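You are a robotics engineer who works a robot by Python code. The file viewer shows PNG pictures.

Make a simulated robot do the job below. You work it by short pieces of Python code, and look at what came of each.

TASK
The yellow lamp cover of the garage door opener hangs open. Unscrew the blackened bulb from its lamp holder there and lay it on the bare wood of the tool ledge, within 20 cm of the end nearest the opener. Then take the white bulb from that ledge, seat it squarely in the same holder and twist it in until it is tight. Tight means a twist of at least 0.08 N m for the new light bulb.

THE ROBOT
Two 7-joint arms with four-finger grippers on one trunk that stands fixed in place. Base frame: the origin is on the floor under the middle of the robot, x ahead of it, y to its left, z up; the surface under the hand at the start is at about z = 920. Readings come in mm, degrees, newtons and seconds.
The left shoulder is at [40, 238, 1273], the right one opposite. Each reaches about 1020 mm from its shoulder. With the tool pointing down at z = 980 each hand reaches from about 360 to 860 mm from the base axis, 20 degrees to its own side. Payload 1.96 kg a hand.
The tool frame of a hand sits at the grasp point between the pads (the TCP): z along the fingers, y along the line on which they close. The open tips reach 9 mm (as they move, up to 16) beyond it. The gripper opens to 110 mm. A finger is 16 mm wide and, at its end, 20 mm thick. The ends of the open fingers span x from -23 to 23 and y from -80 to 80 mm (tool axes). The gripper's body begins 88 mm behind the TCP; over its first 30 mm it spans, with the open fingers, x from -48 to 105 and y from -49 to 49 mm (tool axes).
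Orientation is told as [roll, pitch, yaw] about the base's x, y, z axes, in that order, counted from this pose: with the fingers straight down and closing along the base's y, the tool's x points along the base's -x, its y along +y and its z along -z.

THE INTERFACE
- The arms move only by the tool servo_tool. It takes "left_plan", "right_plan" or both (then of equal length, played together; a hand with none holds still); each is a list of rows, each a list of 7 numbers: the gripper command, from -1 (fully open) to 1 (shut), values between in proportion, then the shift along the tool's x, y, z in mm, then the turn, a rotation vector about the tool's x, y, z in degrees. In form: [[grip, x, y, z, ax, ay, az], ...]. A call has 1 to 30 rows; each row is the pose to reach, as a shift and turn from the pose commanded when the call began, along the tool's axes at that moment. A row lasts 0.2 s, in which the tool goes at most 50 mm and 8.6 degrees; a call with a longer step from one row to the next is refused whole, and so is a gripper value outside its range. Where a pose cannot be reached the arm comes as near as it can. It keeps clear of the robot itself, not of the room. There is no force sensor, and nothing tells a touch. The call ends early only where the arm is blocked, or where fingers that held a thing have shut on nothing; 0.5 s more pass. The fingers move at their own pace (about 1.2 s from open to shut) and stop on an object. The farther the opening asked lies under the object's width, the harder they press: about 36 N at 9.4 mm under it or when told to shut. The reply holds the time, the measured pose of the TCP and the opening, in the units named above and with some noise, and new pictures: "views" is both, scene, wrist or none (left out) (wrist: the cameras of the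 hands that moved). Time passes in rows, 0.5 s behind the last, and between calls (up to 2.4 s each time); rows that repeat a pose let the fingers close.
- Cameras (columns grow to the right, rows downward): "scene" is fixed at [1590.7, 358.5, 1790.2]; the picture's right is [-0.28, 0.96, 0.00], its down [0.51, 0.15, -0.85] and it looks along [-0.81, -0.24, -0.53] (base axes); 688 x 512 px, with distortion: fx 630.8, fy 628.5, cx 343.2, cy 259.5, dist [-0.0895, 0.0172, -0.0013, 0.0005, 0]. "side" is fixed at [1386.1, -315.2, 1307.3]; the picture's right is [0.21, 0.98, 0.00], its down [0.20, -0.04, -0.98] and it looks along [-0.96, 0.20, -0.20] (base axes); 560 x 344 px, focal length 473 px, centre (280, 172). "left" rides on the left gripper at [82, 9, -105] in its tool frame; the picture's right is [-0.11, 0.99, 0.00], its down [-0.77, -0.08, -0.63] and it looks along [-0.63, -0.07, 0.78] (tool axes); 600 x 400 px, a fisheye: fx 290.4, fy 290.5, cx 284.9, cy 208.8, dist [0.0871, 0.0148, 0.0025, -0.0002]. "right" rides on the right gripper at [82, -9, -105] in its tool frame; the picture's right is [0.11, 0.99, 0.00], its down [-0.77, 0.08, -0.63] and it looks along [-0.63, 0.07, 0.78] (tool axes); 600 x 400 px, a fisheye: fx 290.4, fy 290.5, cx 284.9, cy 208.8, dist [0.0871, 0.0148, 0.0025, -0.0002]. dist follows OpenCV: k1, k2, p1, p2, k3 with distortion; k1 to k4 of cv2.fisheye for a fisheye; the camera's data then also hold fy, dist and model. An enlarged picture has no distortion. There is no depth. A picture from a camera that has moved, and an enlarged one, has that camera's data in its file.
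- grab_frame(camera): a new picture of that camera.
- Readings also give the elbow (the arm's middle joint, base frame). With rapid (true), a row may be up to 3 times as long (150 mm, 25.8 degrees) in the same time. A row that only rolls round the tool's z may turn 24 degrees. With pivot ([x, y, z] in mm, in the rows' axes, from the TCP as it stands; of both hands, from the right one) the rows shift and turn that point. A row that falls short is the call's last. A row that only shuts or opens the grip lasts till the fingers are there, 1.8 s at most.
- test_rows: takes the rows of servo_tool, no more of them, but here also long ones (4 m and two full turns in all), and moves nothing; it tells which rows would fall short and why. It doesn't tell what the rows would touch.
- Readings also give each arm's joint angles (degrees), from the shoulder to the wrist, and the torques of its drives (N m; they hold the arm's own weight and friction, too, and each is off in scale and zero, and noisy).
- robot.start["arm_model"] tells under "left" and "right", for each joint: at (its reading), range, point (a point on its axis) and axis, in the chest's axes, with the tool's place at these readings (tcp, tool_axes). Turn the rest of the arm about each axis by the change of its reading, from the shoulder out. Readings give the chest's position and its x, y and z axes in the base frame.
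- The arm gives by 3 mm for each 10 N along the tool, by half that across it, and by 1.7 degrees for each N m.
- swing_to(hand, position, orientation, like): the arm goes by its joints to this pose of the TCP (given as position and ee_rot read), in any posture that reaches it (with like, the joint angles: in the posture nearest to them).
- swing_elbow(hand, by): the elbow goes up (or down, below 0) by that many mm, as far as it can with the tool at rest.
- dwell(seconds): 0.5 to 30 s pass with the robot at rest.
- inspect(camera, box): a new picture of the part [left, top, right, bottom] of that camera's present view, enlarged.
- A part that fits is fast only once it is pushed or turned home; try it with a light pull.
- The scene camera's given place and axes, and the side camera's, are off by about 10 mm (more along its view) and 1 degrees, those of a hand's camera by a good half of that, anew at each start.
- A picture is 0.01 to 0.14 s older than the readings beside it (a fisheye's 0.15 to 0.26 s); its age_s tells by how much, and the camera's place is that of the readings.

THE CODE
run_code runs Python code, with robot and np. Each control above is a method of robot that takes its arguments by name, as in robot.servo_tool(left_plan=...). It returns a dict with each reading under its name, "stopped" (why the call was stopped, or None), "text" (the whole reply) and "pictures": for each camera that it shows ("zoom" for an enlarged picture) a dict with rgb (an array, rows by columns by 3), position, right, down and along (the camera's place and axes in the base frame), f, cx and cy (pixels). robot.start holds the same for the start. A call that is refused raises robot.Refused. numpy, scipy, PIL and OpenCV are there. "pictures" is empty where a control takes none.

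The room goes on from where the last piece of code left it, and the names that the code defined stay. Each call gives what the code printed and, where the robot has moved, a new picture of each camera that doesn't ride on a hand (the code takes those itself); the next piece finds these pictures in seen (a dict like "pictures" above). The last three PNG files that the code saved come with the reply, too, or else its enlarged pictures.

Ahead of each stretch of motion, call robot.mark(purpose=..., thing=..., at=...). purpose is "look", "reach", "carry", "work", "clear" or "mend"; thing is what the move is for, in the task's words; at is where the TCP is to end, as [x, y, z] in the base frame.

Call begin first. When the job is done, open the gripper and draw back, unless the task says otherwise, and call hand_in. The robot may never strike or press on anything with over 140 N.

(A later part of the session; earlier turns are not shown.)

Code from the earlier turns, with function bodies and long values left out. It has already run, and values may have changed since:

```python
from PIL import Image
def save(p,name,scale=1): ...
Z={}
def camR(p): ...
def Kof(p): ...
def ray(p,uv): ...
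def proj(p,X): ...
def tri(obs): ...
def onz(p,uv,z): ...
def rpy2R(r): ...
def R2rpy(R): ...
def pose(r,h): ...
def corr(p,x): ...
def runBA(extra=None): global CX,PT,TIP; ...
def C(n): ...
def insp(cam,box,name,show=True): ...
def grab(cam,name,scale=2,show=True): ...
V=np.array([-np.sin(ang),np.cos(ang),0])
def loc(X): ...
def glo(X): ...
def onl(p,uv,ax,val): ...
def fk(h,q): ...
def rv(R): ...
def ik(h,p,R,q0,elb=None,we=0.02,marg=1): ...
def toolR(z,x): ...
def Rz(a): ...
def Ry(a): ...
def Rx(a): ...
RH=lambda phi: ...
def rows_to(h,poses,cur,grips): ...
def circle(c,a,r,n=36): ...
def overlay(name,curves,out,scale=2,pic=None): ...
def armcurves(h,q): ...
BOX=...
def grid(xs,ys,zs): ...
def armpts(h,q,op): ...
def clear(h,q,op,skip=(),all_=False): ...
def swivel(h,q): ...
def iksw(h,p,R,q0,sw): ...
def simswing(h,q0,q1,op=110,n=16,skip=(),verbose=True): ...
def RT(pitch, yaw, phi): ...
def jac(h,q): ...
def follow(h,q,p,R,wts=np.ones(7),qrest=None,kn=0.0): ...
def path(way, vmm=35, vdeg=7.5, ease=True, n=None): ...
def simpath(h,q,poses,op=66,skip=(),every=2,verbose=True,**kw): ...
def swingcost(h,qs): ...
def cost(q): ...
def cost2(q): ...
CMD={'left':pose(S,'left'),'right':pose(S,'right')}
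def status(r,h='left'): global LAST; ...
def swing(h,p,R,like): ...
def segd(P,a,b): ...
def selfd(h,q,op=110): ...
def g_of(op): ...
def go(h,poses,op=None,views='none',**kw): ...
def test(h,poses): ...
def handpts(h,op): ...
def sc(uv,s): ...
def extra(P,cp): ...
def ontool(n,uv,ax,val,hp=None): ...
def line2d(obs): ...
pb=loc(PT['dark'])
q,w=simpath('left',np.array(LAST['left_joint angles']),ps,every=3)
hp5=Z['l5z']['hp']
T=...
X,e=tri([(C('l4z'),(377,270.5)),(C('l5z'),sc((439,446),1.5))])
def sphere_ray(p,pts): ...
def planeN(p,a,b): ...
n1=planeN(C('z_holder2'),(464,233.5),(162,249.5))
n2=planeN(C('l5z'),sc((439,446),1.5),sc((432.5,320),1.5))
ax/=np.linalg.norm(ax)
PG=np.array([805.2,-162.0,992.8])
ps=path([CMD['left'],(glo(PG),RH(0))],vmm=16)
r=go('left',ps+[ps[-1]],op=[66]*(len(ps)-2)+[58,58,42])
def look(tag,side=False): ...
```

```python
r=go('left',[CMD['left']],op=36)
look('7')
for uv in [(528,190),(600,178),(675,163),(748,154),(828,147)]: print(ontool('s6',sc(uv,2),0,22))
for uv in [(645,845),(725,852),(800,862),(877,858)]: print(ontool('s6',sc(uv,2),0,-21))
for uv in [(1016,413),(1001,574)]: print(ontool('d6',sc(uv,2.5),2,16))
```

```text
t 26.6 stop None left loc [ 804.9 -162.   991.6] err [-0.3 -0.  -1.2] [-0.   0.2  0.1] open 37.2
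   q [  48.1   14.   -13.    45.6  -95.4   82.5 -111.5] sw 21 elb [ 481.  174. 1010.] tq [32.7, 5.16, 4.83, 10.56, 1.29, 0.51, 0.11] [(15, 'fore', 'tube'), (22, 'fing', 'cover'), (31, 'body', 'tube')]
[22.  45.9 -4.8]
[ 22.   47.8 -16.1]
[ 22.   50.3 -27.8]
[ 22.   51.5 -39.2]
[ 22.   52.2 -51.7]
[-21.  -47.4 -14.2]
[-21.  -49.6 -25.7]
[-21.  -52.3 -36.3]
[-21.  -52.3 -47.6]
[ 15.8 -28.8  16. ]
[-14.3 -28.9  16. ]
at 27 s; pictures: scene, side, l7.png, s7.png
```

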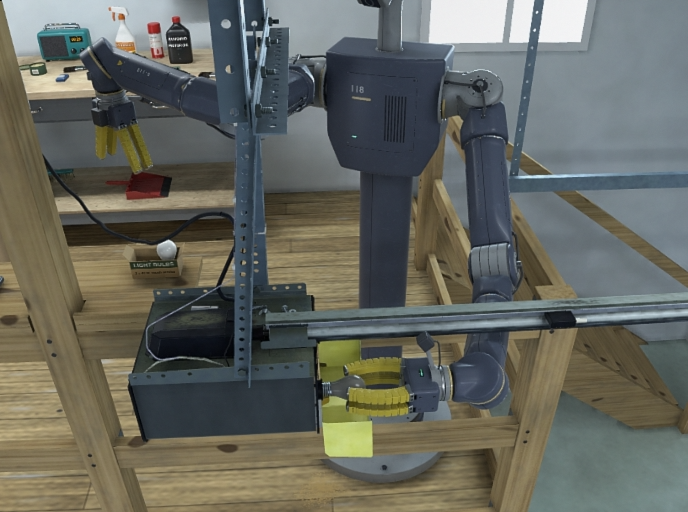

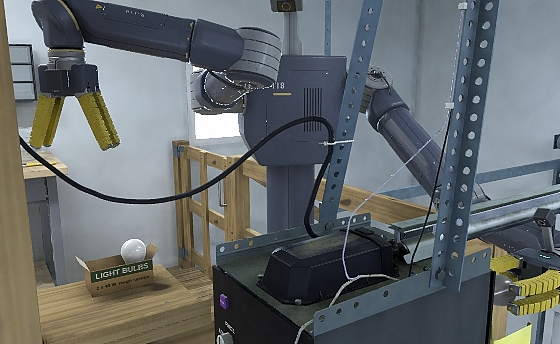

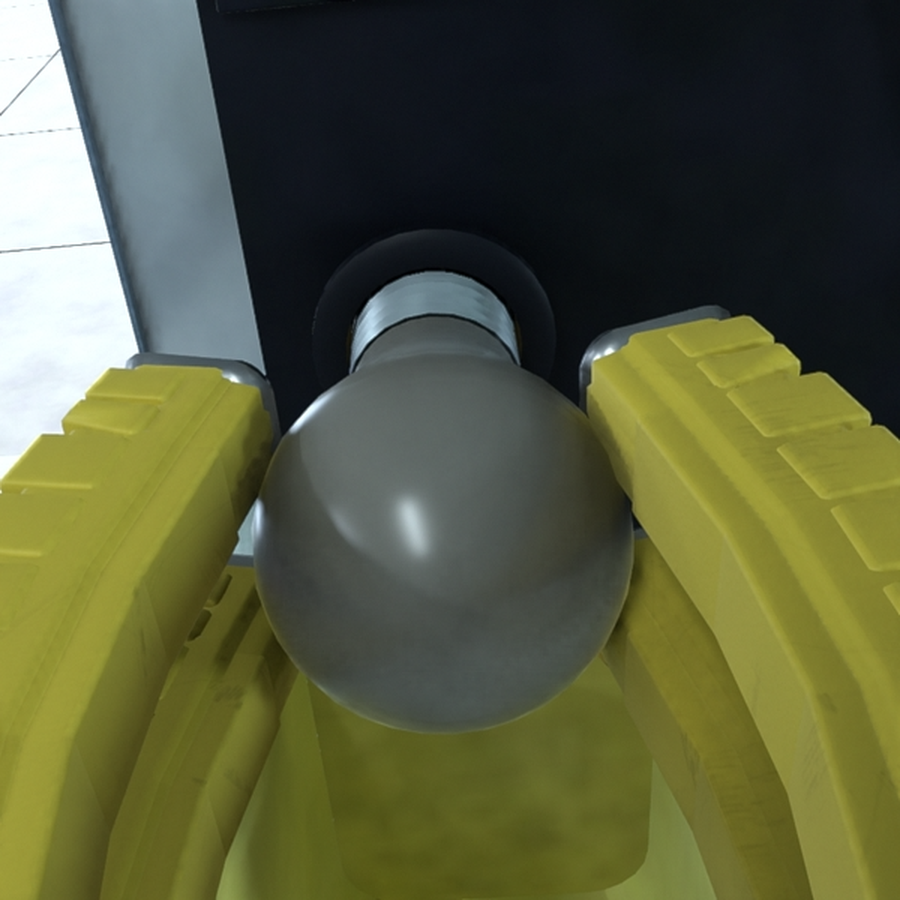

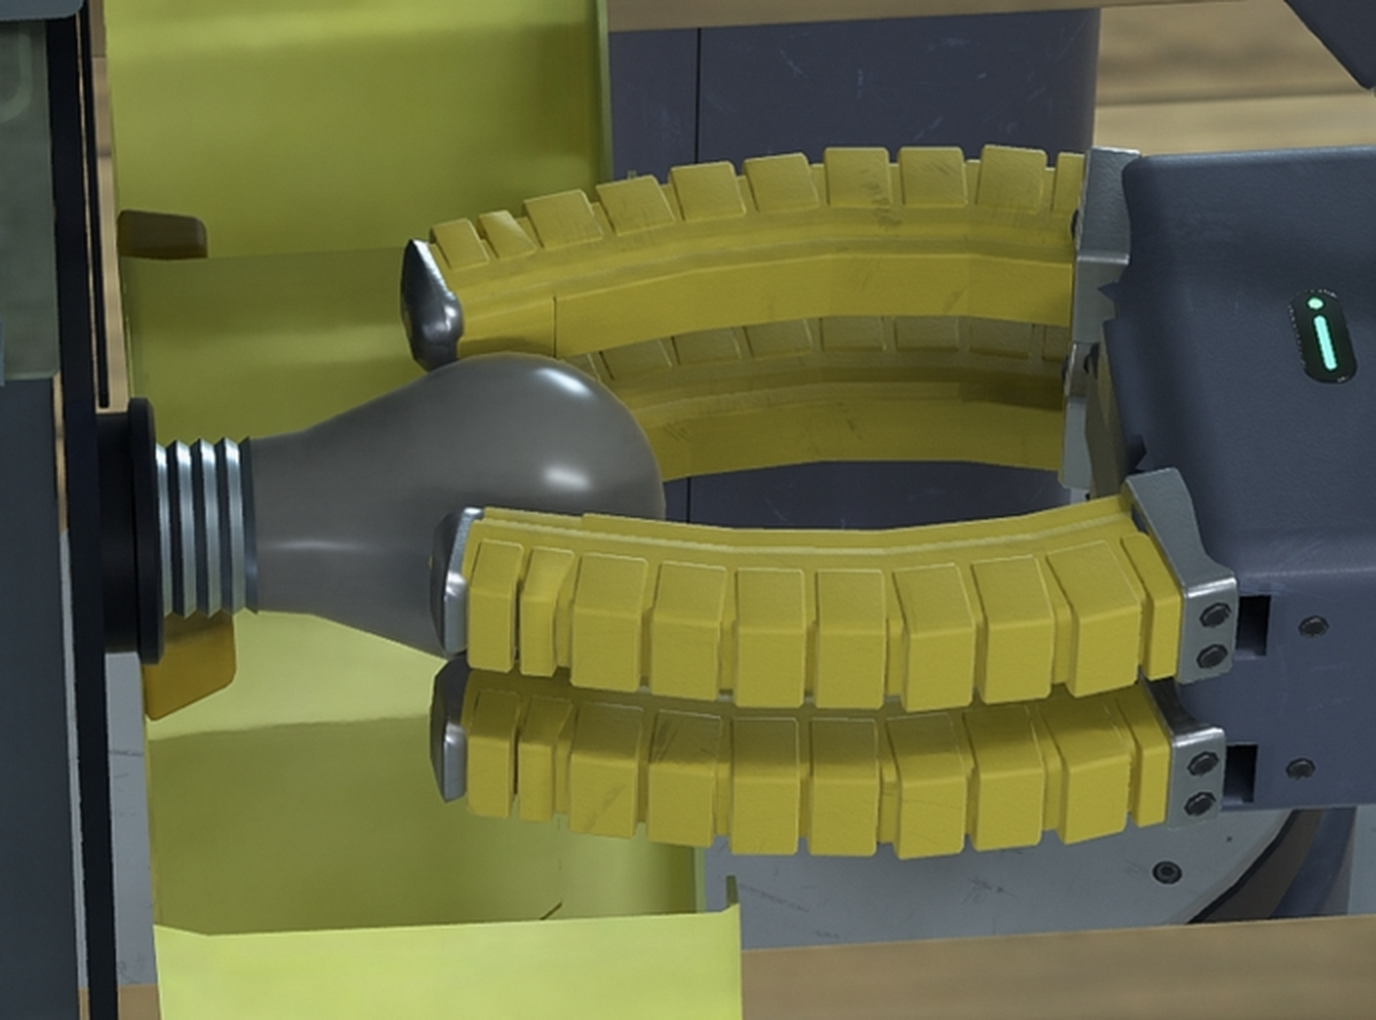

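```python
r=go('left',[CMD['left']],op=30)
look('8',True)
```

```text
t 27.4 stop None left loc [ 804.9 -162.5  992.1] err [-0.3 -0.5 -0.7] [-0.2  0.2  0.1] open 35.2
   q [  48.1   14.   -13.    45.7  -95.4   82.4 -111.4] sw 21 elb [ 479.  176. 1010.] tq [35.17, 4.55, 4.57, 10.13, 1.33, 0.56, 0.04] [(15, 'fore', 'tube'), (23, 'fing', 'cover'), (31, 'body', 'tube')]
at 27 s; pictures: scene, side, l8.png, s8.png, d8.png
```

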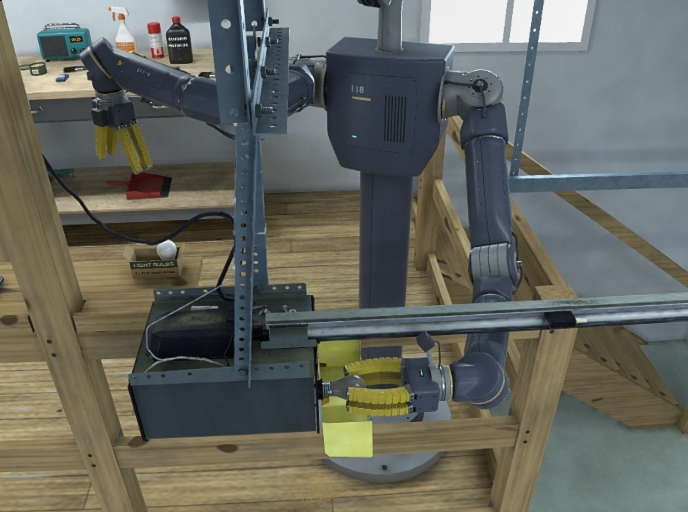

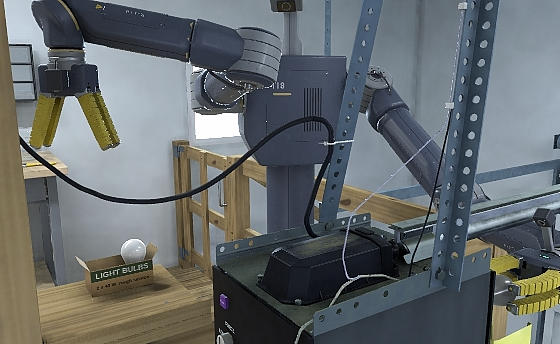

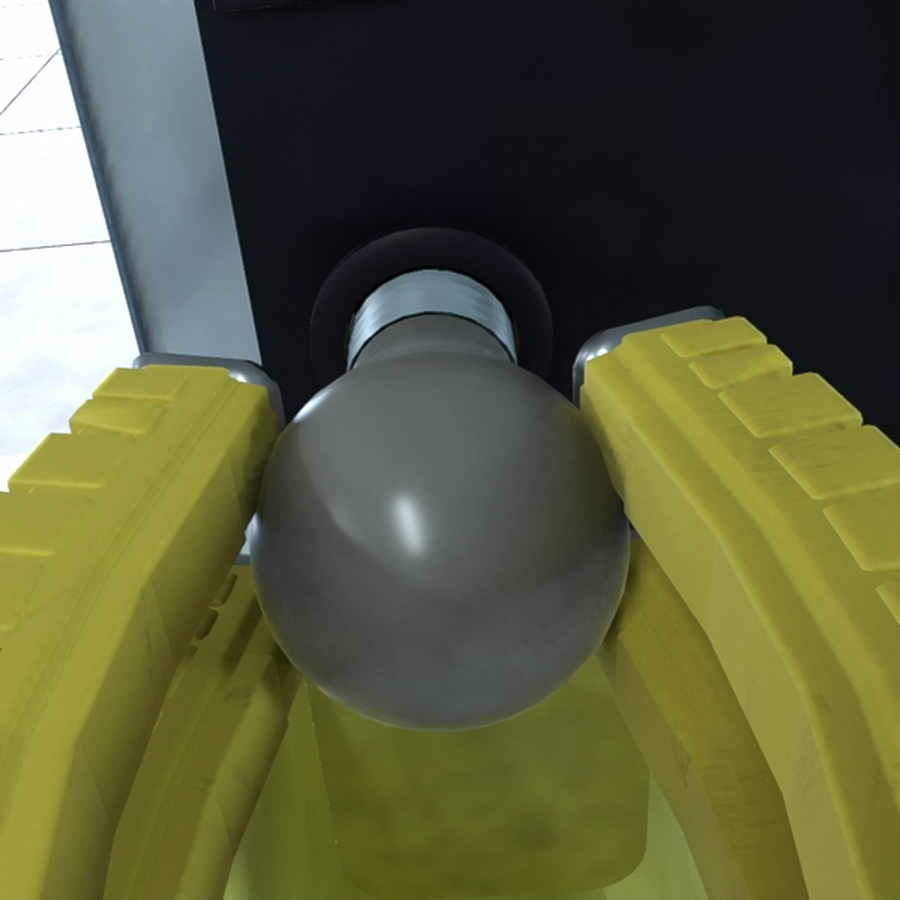

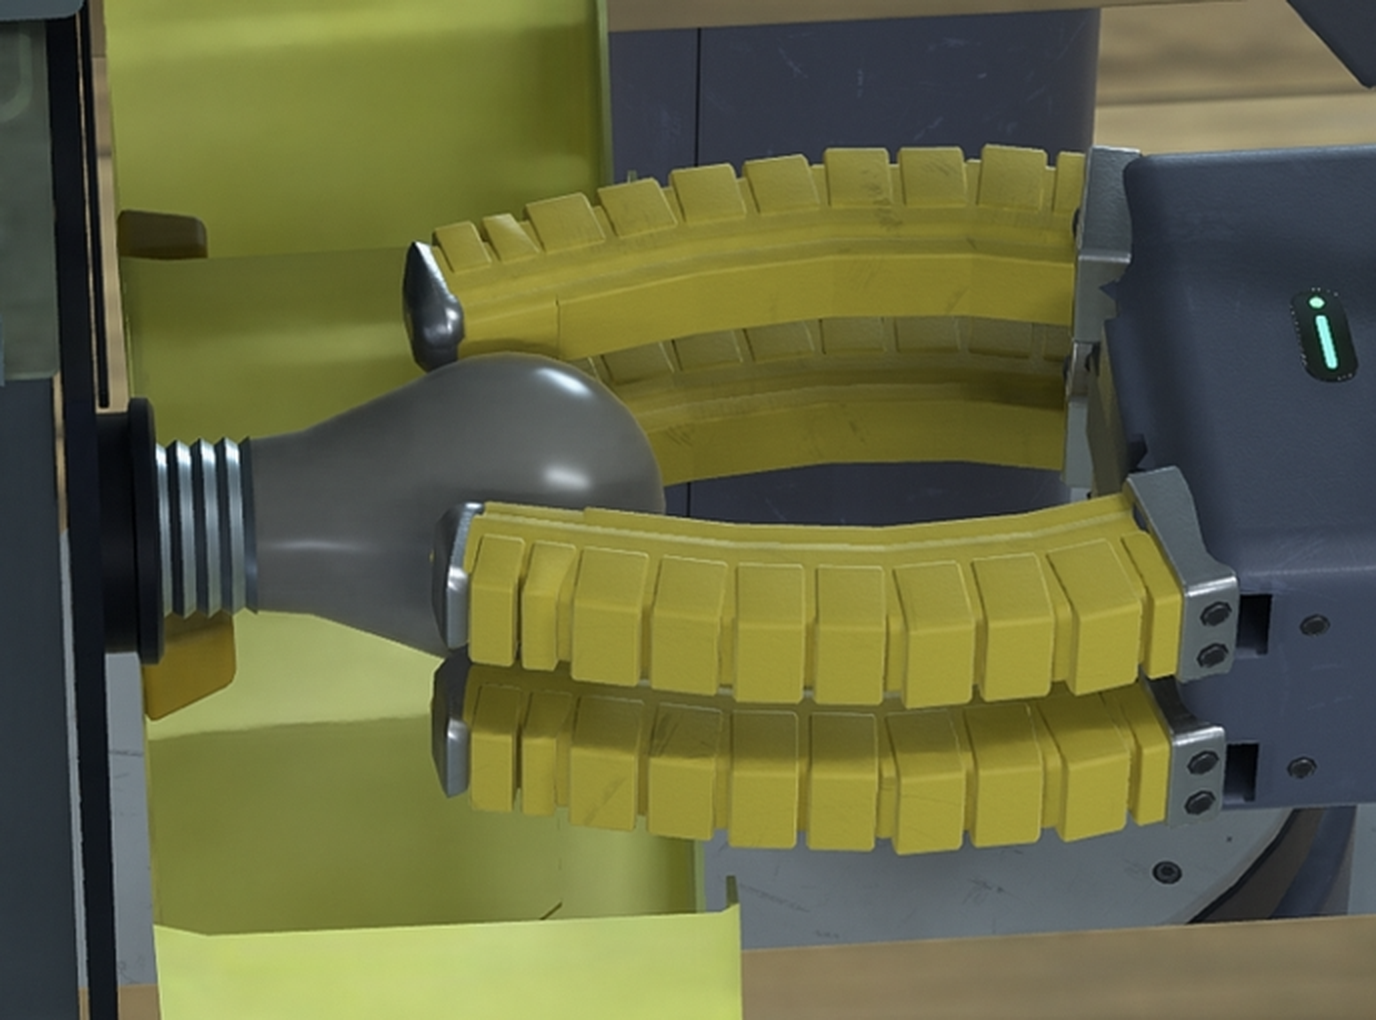

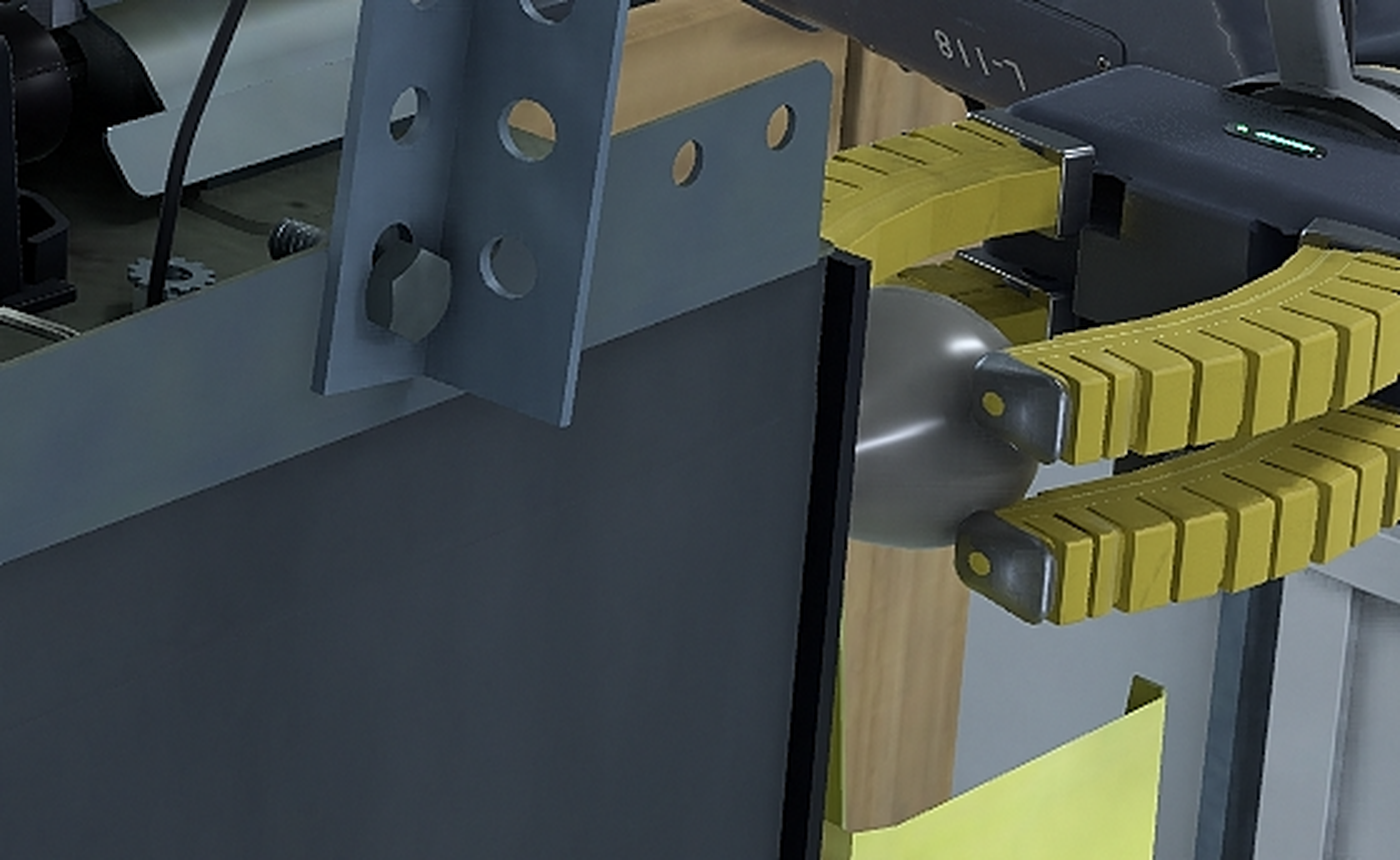

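```python
from scipy.ndimage import map_coordinates
AX=np.array([805.6,992.3])
def profile(p,v0=-222,v1=-190):
    im=np.asarray(p['rgb']).astype(float).mean(2);vs=np.arange(v0,v1,.05);cp=C(p);out=[]
    for w in np.linspace(-4,4,9):
        X=np.c_[np.full_like(vs,AX[0]-w*.76+12*.65),vs,np.full_like(vs,AX[1]+w*.65+12*.76)]
        uv=proj(cp,glo(X));out.append(map_coordinates(im,[uv[:,1],uv[:,0]],order=1))
    return vs,np.mean(out,0)
TH=[]
def thread(tag,show=True):
    p=insp('scene',[305,365,375,415],'t'+tag,False);TH.append(p)
    ims=[np.asarray(a['rgb'])[120:380,110:400] for a in ([Z['z_holder2']]+TH[-3:])]
    if show: Image.fromarray(np.vstack(ims).astype(np.uint8)).resize((290*2,260*len(ims)),Image.LANCZOS).save('t'+tag+'.png')
    vs,a=profile(Z['z_holder2']);_,b=profile(p);m=(vs>-214)&(vs<-198);i=np.where(m)[0]
    cc=[np.corrcoef(a[i],b[np.clip(i+k,0,len(b)-1)])[0,1] for k in range(-40,160)]
    k=int(np.argmax(cc));print('bulb out by %.2f mm (corr %.2f)'%((k-40)*.05,cc[k]))
thread('8',False)
def twist(phi0,phi1,v0,v1,step=15,c=None):
    c=PG if c is None else c
    n=int(np.ceil(abs(phi1-phi0)/step))+1;w=np.ones(n)
    if n>2: w[0]=w[-1]=.5
    return [(glo([c[0],v0+(v1-v0)*s_,c[2]]),RH(phi0+(phi1-phi0)*s_)) for s_ in np.cumsum(w)/w.sum()]
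robot.mark(purpose='work',thing='blackened bulb',at=[float(a) for a in glo(PG)])
r=go('left',twist(0,-90,-162,-161,step=10))
look('9');thread('9')
```

```text
bulb out by 0.00 mm (corr 1.00)
t 30.0 stop None left loc [ 806.1 -160.5  990.8] err [ 0.9  0.5 -2. ] [ 0.1  0.1 -0.2] open 35.6
   q [ 47.8  13.7 -11.9  46.3 -97.   82.8 -20.6] sw 19 elb [ 477.  176. 1007.] tq [35.57, 1.89, 5.43, 12.3, 1.94, 0.85, 0.08] [(-7, 'fing', 'cover'), (14, 'fore', 'tube'), (32, 'wrist', 'tube')]
bulb out by 0.90 mm (corr 0.99)
at 30 s; pictures: scene, side, l9.png, s9.png, t9.png
```

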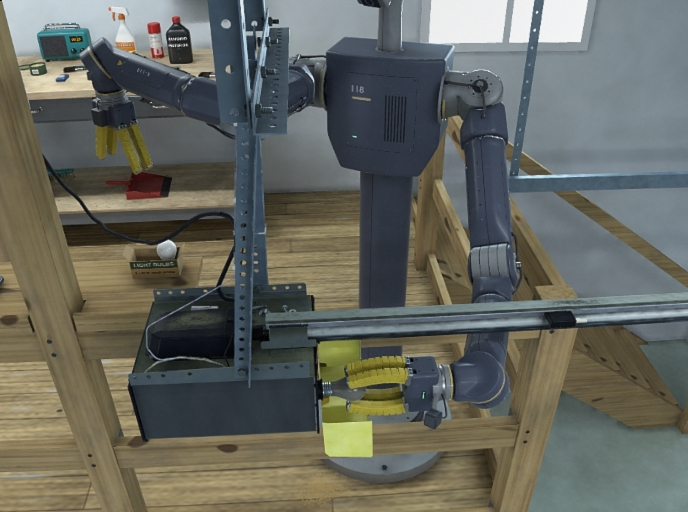

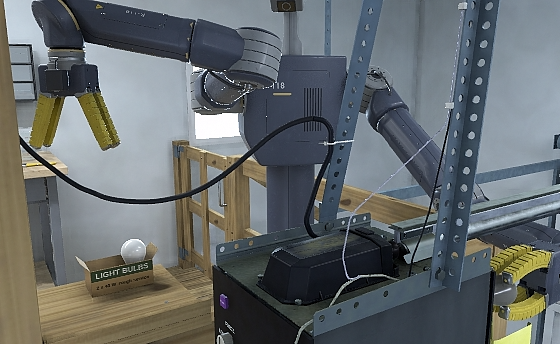

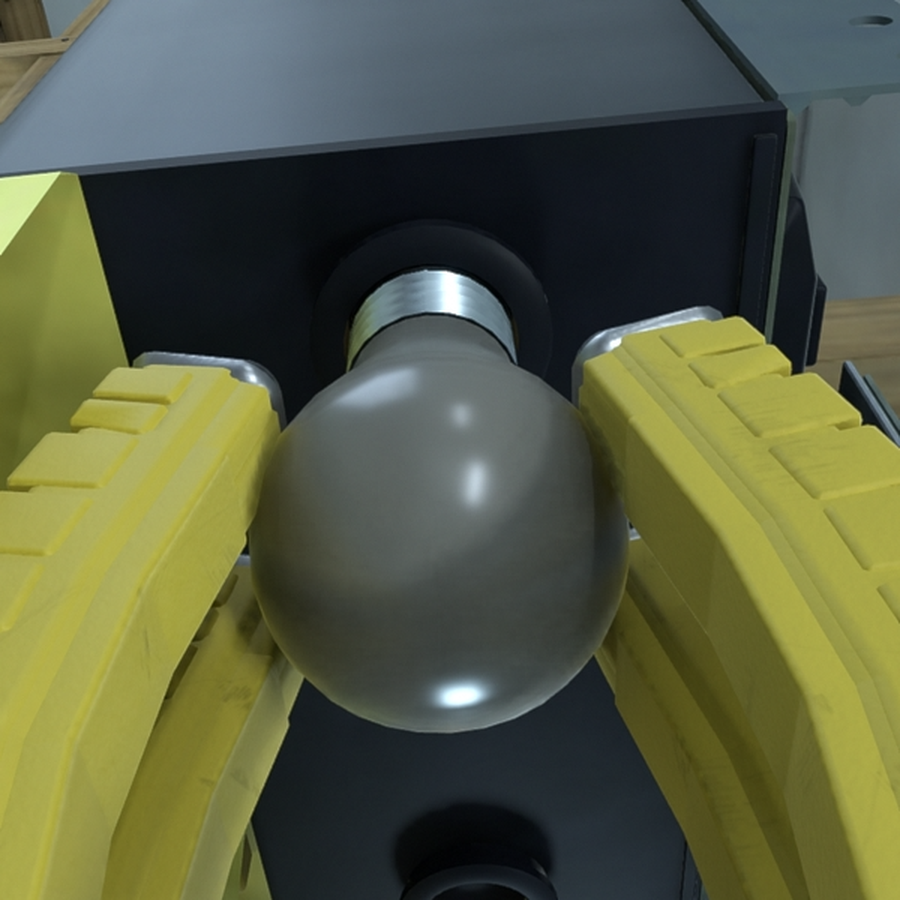

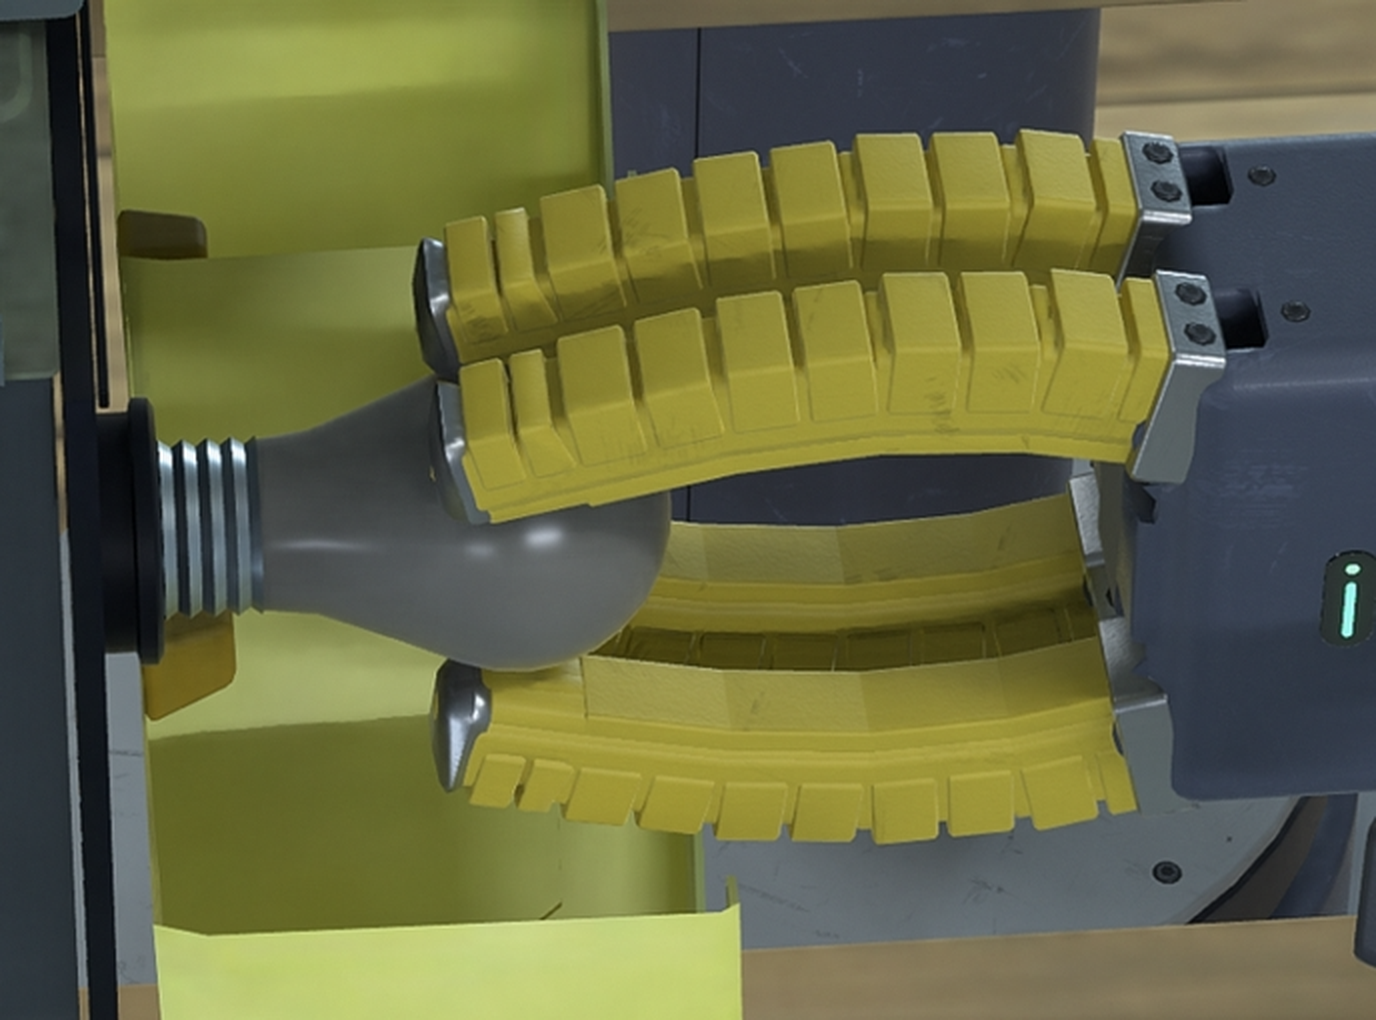

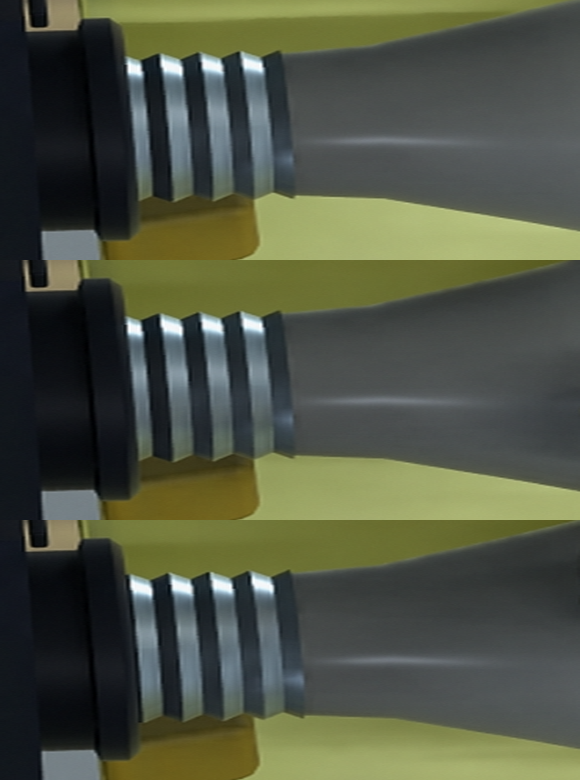

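```python
ps=twist(-90,-272,-161,-157.7,step=15)
test('left',ps)
r=go('left',ps)
look('10');thread('10')
```

```text
left hand would fall short: row 14 (row 14: joint 7 at its end (1 is at the shoulder); short by 1.0 mm and 26.0 degrees; another posture of the arm reaches the last pose)
t 33.1 stop None left loc [ 803.8 -157.2  991.8] err [-1.4  0.5 -1. ] [-0.1  0.  -0.4] open 35.2
   q [  47.3   11.3   -4.5   46.4 -105.7   87.2  160.9] sw 12 elb [ 472.  163. 1004.] tq [39.28, 5.79, 5.44, 13.09, 2.49, 0.53, 0.09] [(-8, 'fing', 'cover'), (16, 'fore', 'tube'), (33, 'wrist', 'tube')]
bulb out by 2.70 mm (corr 0.99)
at 33 s; pictures: scene, side, l10.png, s10.png, t10.png
```

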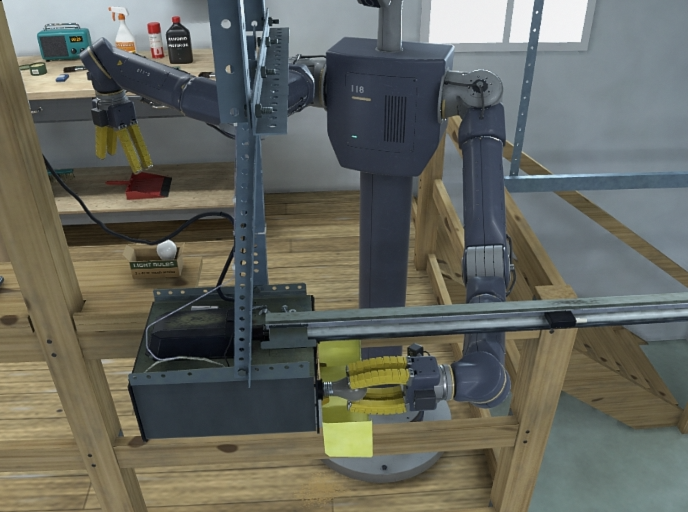

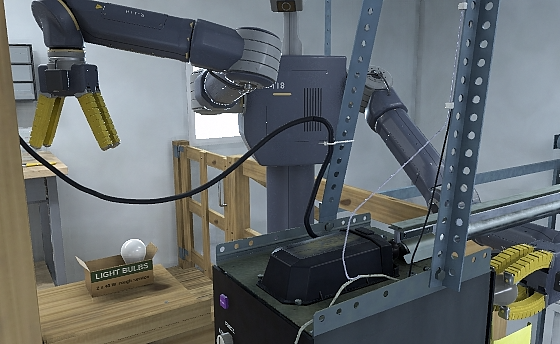

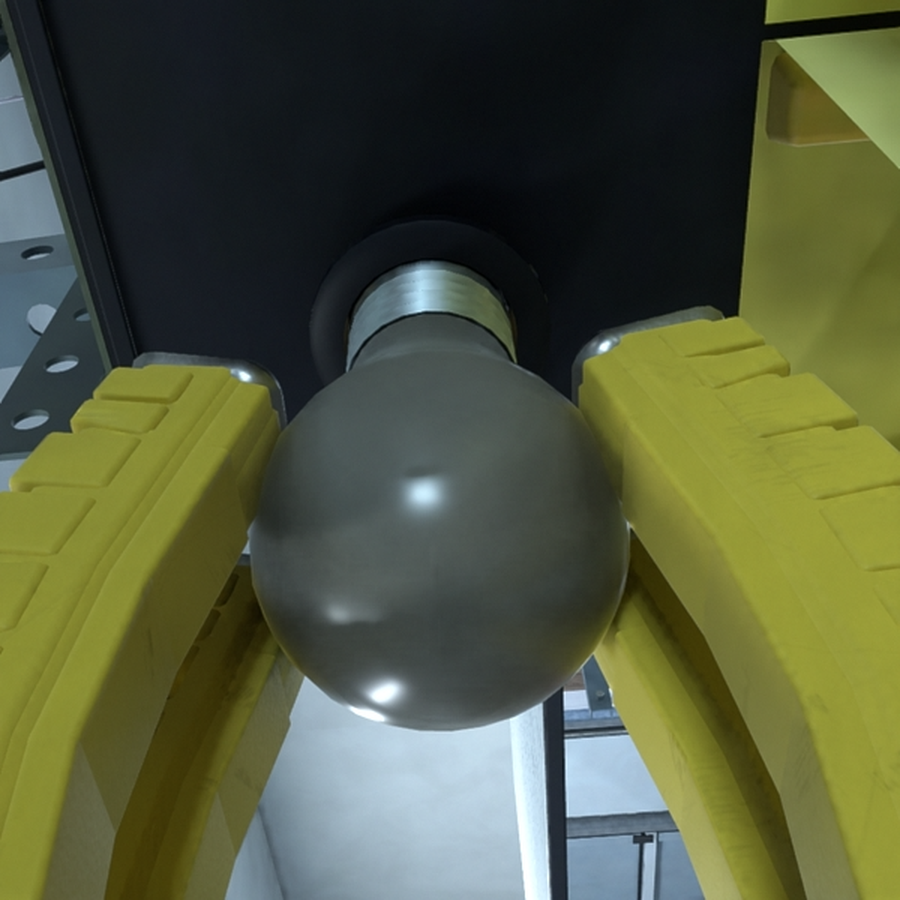

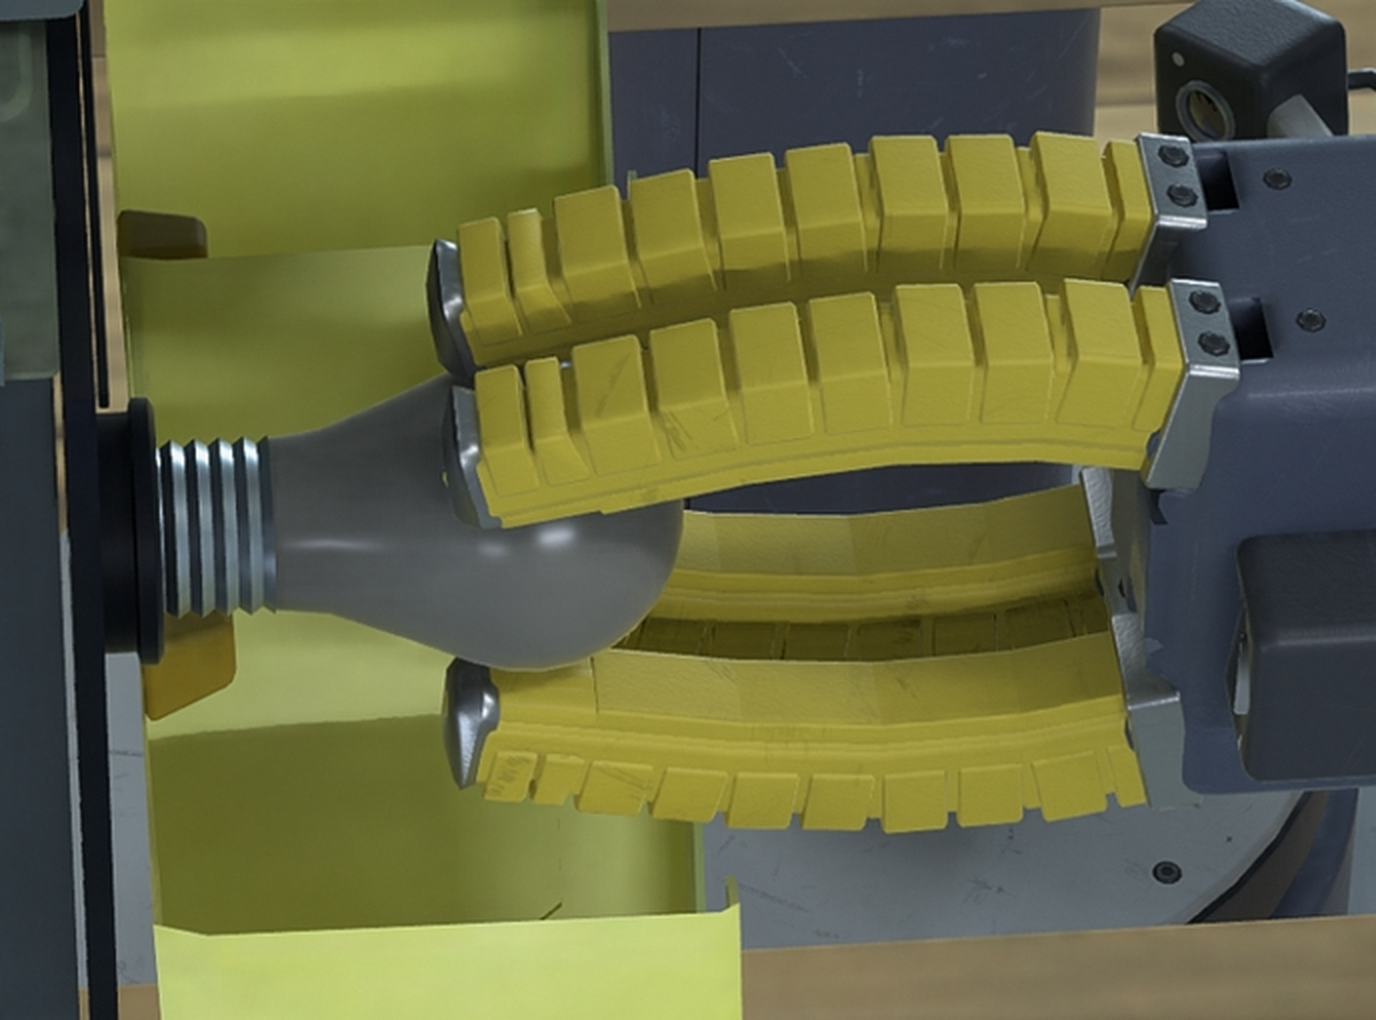

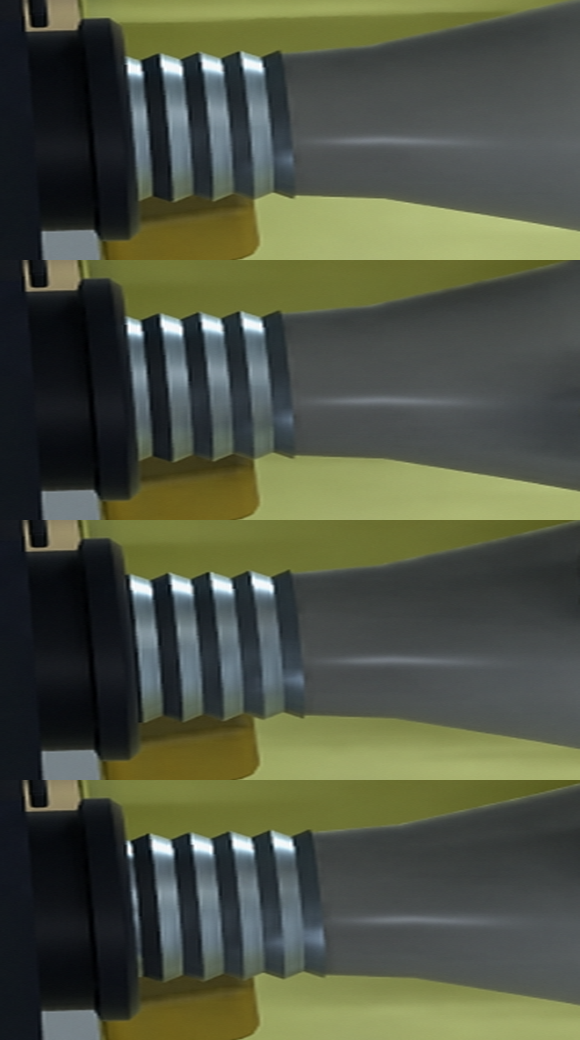

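```python
def rows_to(h,poses,cur,grips):
    p0,R0_=cur;out=[];prev=np.zeros(3)
    for (p,R),g in zip(poses,grips):
        w=np.degrees(rv(R0_.T@R));a=np.linalg.norm(w)
        if a>1e-6:
            alt=w/a*(a-360)
            if np.linalg.norm(alt-prev)<np.linalg.norm(w-prev): w=alt
        w=np.where(np.abs(w)<1e-6,0,w);prev=w
        out.append([float(g)]+list(map(float,R0_.T@(p-p0)))+list(map(float,w)))
    return out
r=go('left',[(glo([PG[0],v,PG[2]]),RH(-272)) for v in (-156.5,-155.2)])
thread('11')
```

```text
t 33.6 stop None left loc [ 803.8 -157.2  991.8] err [-1.4 -2.  -1. ] [-0.1  0.2 -0.3] open 35.2
   q [  47.5   11.3   -4.7   46.1 -105.5   87.4  160.5] sw 12 elb [ 477.  164. 1005.] tq [37.31, 8.22, 5.82, 12.1, 2.12, 0.45, 0.01] [(-7, 'fing', 'cover'), (15, 'fore', 'tube'), (34, 'wrist', 'tube')]
bulb out by 2.75 mm (corr 0.99)
at 34 s; pictures: scene, side, t11.png
```

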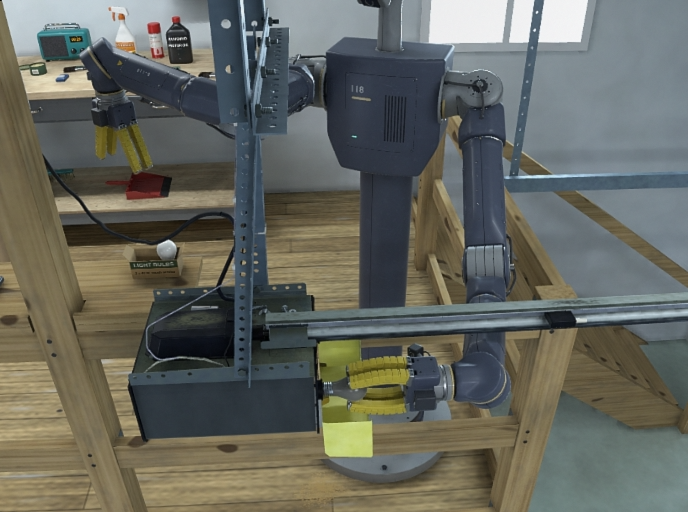

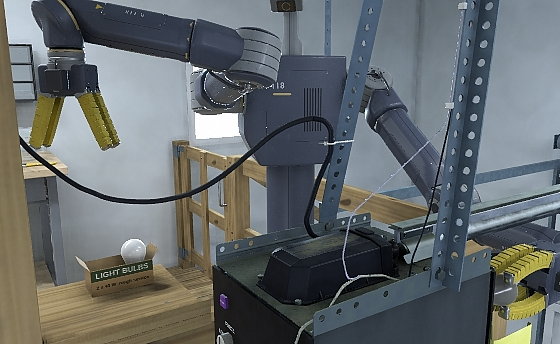

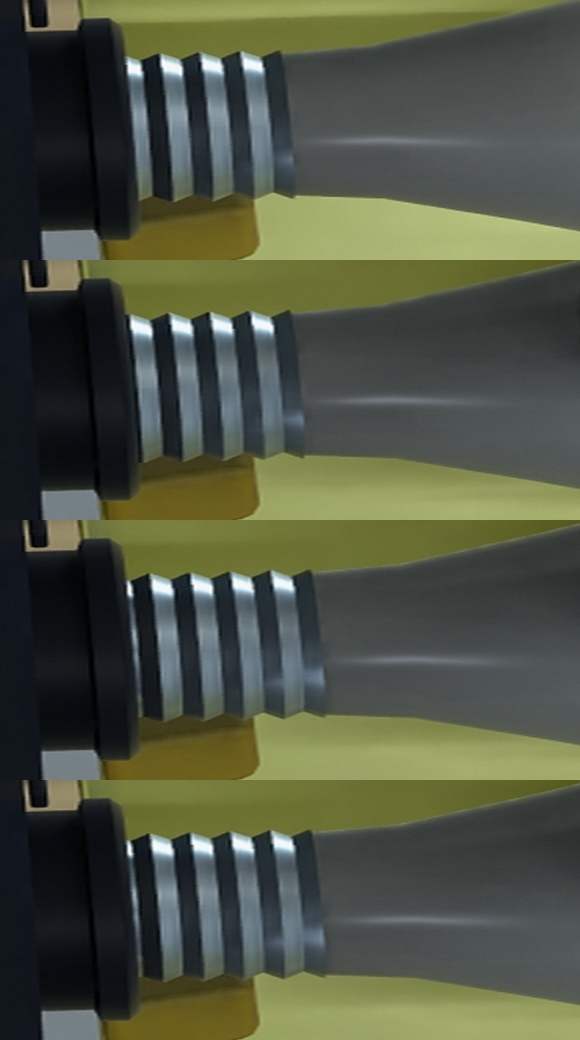

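```python
PR=np.array([805.4,0,993.4])
p_rel=(glo([PG[0],-158.3,PG[2]]),RH(-270))
back=twist(-270,0,-157.8,-158.8,step=22,c=PR)
p_g=(glo([PG[0],-159.2,PG[2]]),RH(0))
r=go('left',[p_rel,p_rel]+back+[p_g,p_g],op=[30,41]+[41]*len(back)+[41,30])
thread('12',False)
r=go('left',twist(0,-180,-159,-155.2,step=15))
look('13');thread('13')
```

```text
t 38.1 stop None left loc [ 805.6 -159.5  992.5] err [ 0.4 -0.3 -0.3] [ 0.2 -0.1  0.1] open 35.0
   q [  47.9   14.   -12.5   46.2  -96.1   82.5 -110.9] sw 20 elb [ 478.  176. 1008.] tq [36.07, 6.91, 4.6, 11.71, 1.56, 0.44, 0.16] [(14, 'fore', 'tube'), (24, 'fing', 'cover'), (30, 'body', 'tube')]
bulb out by 2.65 mm (corr 1.00)
t 41.3 stop None left loc [ 805.7 -157.4  991.6] err [ 0.5 -2.2 -1.2] [ 0.2  0.1 -0.4] open 33.7
   q [  47.5   12.6   -7.9   46.3 -101.7   85.5   69.1] sw 16 elb [ 475.  169. 1007.] tq [34.76, 8.84, 5.5, 12.15, 2.11, 1.25, -0.09] [(15, 'fore', 'tube'), (23, 'fing', 'cover'), (30, 'body', 'tube')]
bulb out by 4.50 mm (corr 1.00)
at 41 s; pictures: scene, side, l13.png, s13.png, t13.png
```

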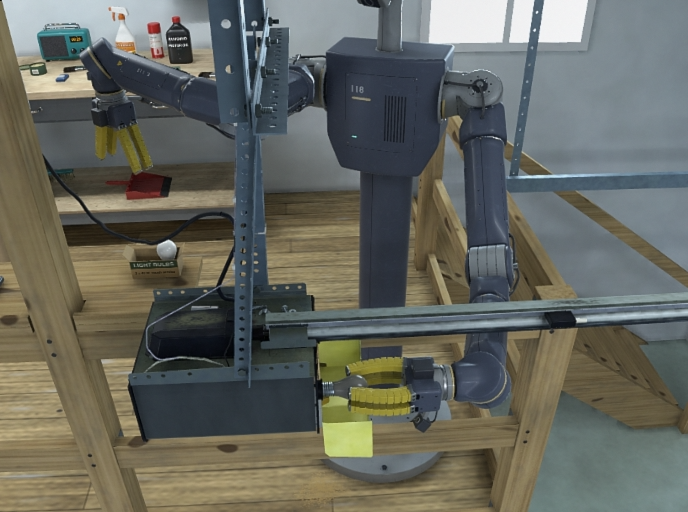

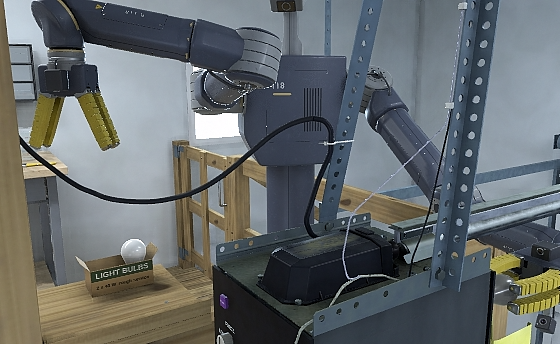

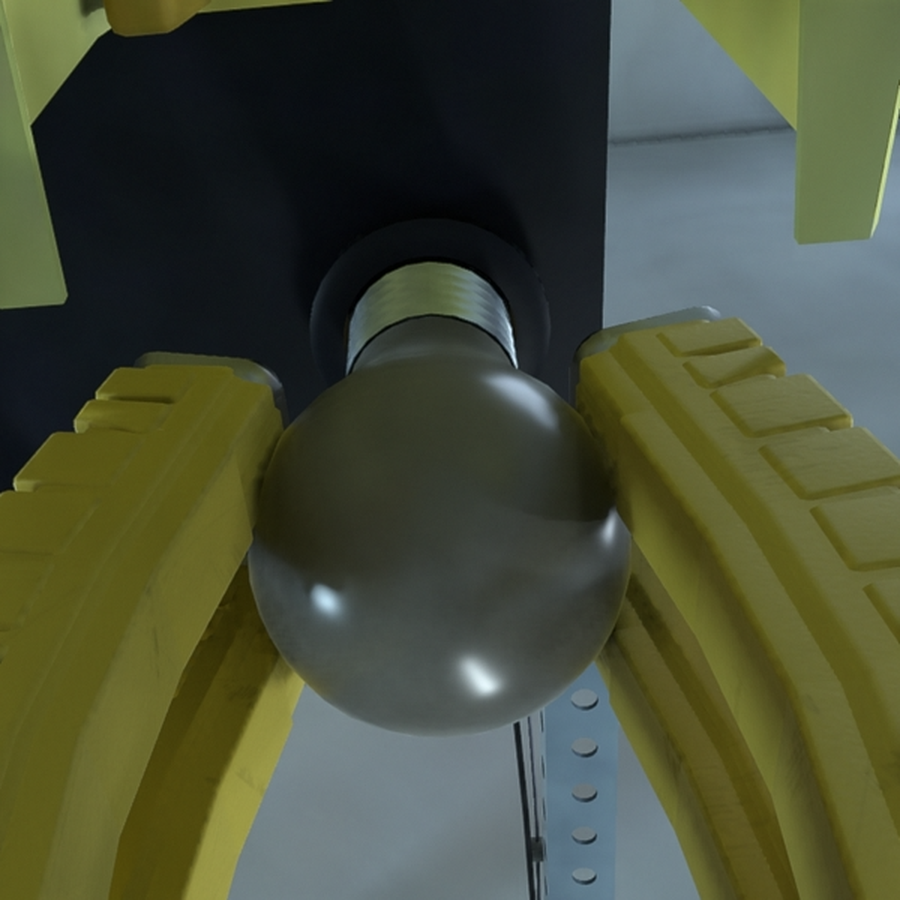

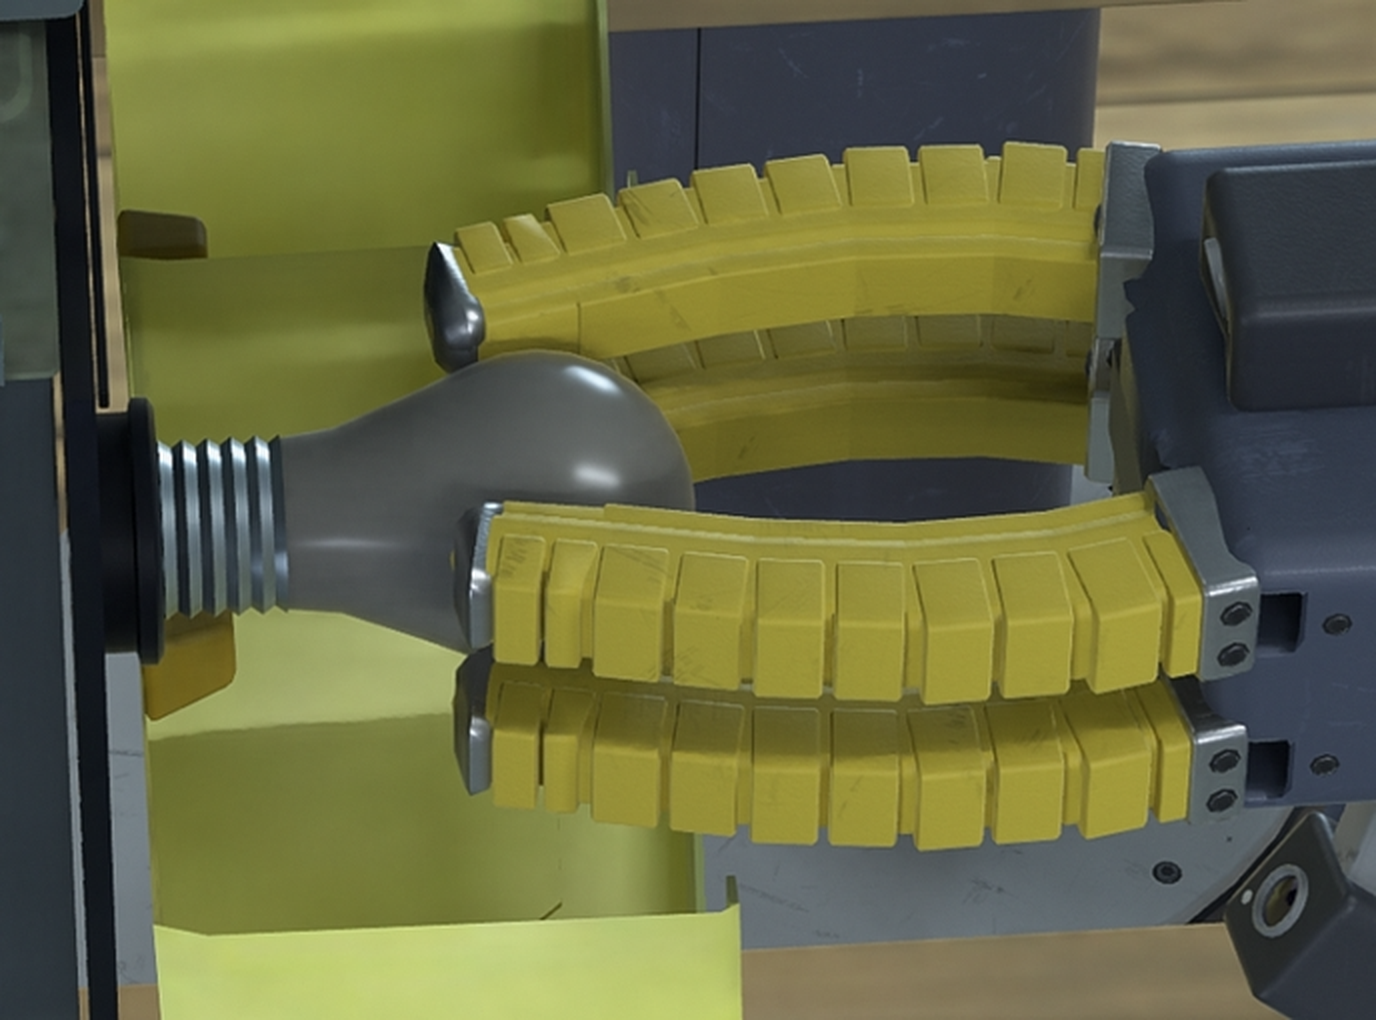

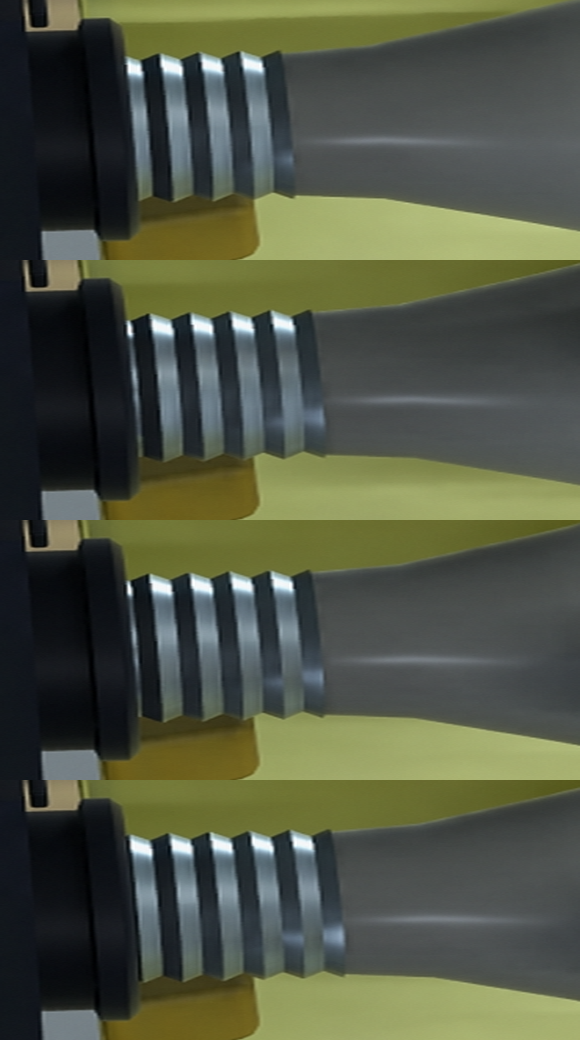

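```python
r=go('left',twist(-180,-278,-155.2,-153.2,step=15))
look('14');thread('14')
```

```text
t 43.3 stop None left loc [ 804.7 -156.6  991.7] err [-0.5 -3.4 -1.1] [-0.1  0.1 -0.2] open 33.7
   q [  47.3   11.5   -4.7   46.4 -105.4   87.4  166.4] sw 12 elb [ 472.  163. 1002.] tq [36.45, 8.39, 4.38, 12.11, 2.03, 1.46, 0.23] [(-8, 'fing', 'cover'), (16, 'fore', 'tube'), (28, 'cam', 'tube')]
bulb out by 5.45 mm (corr 0.99)
at 43 s; pictures: scene, side, l14.png, s14.png, t14.png
```

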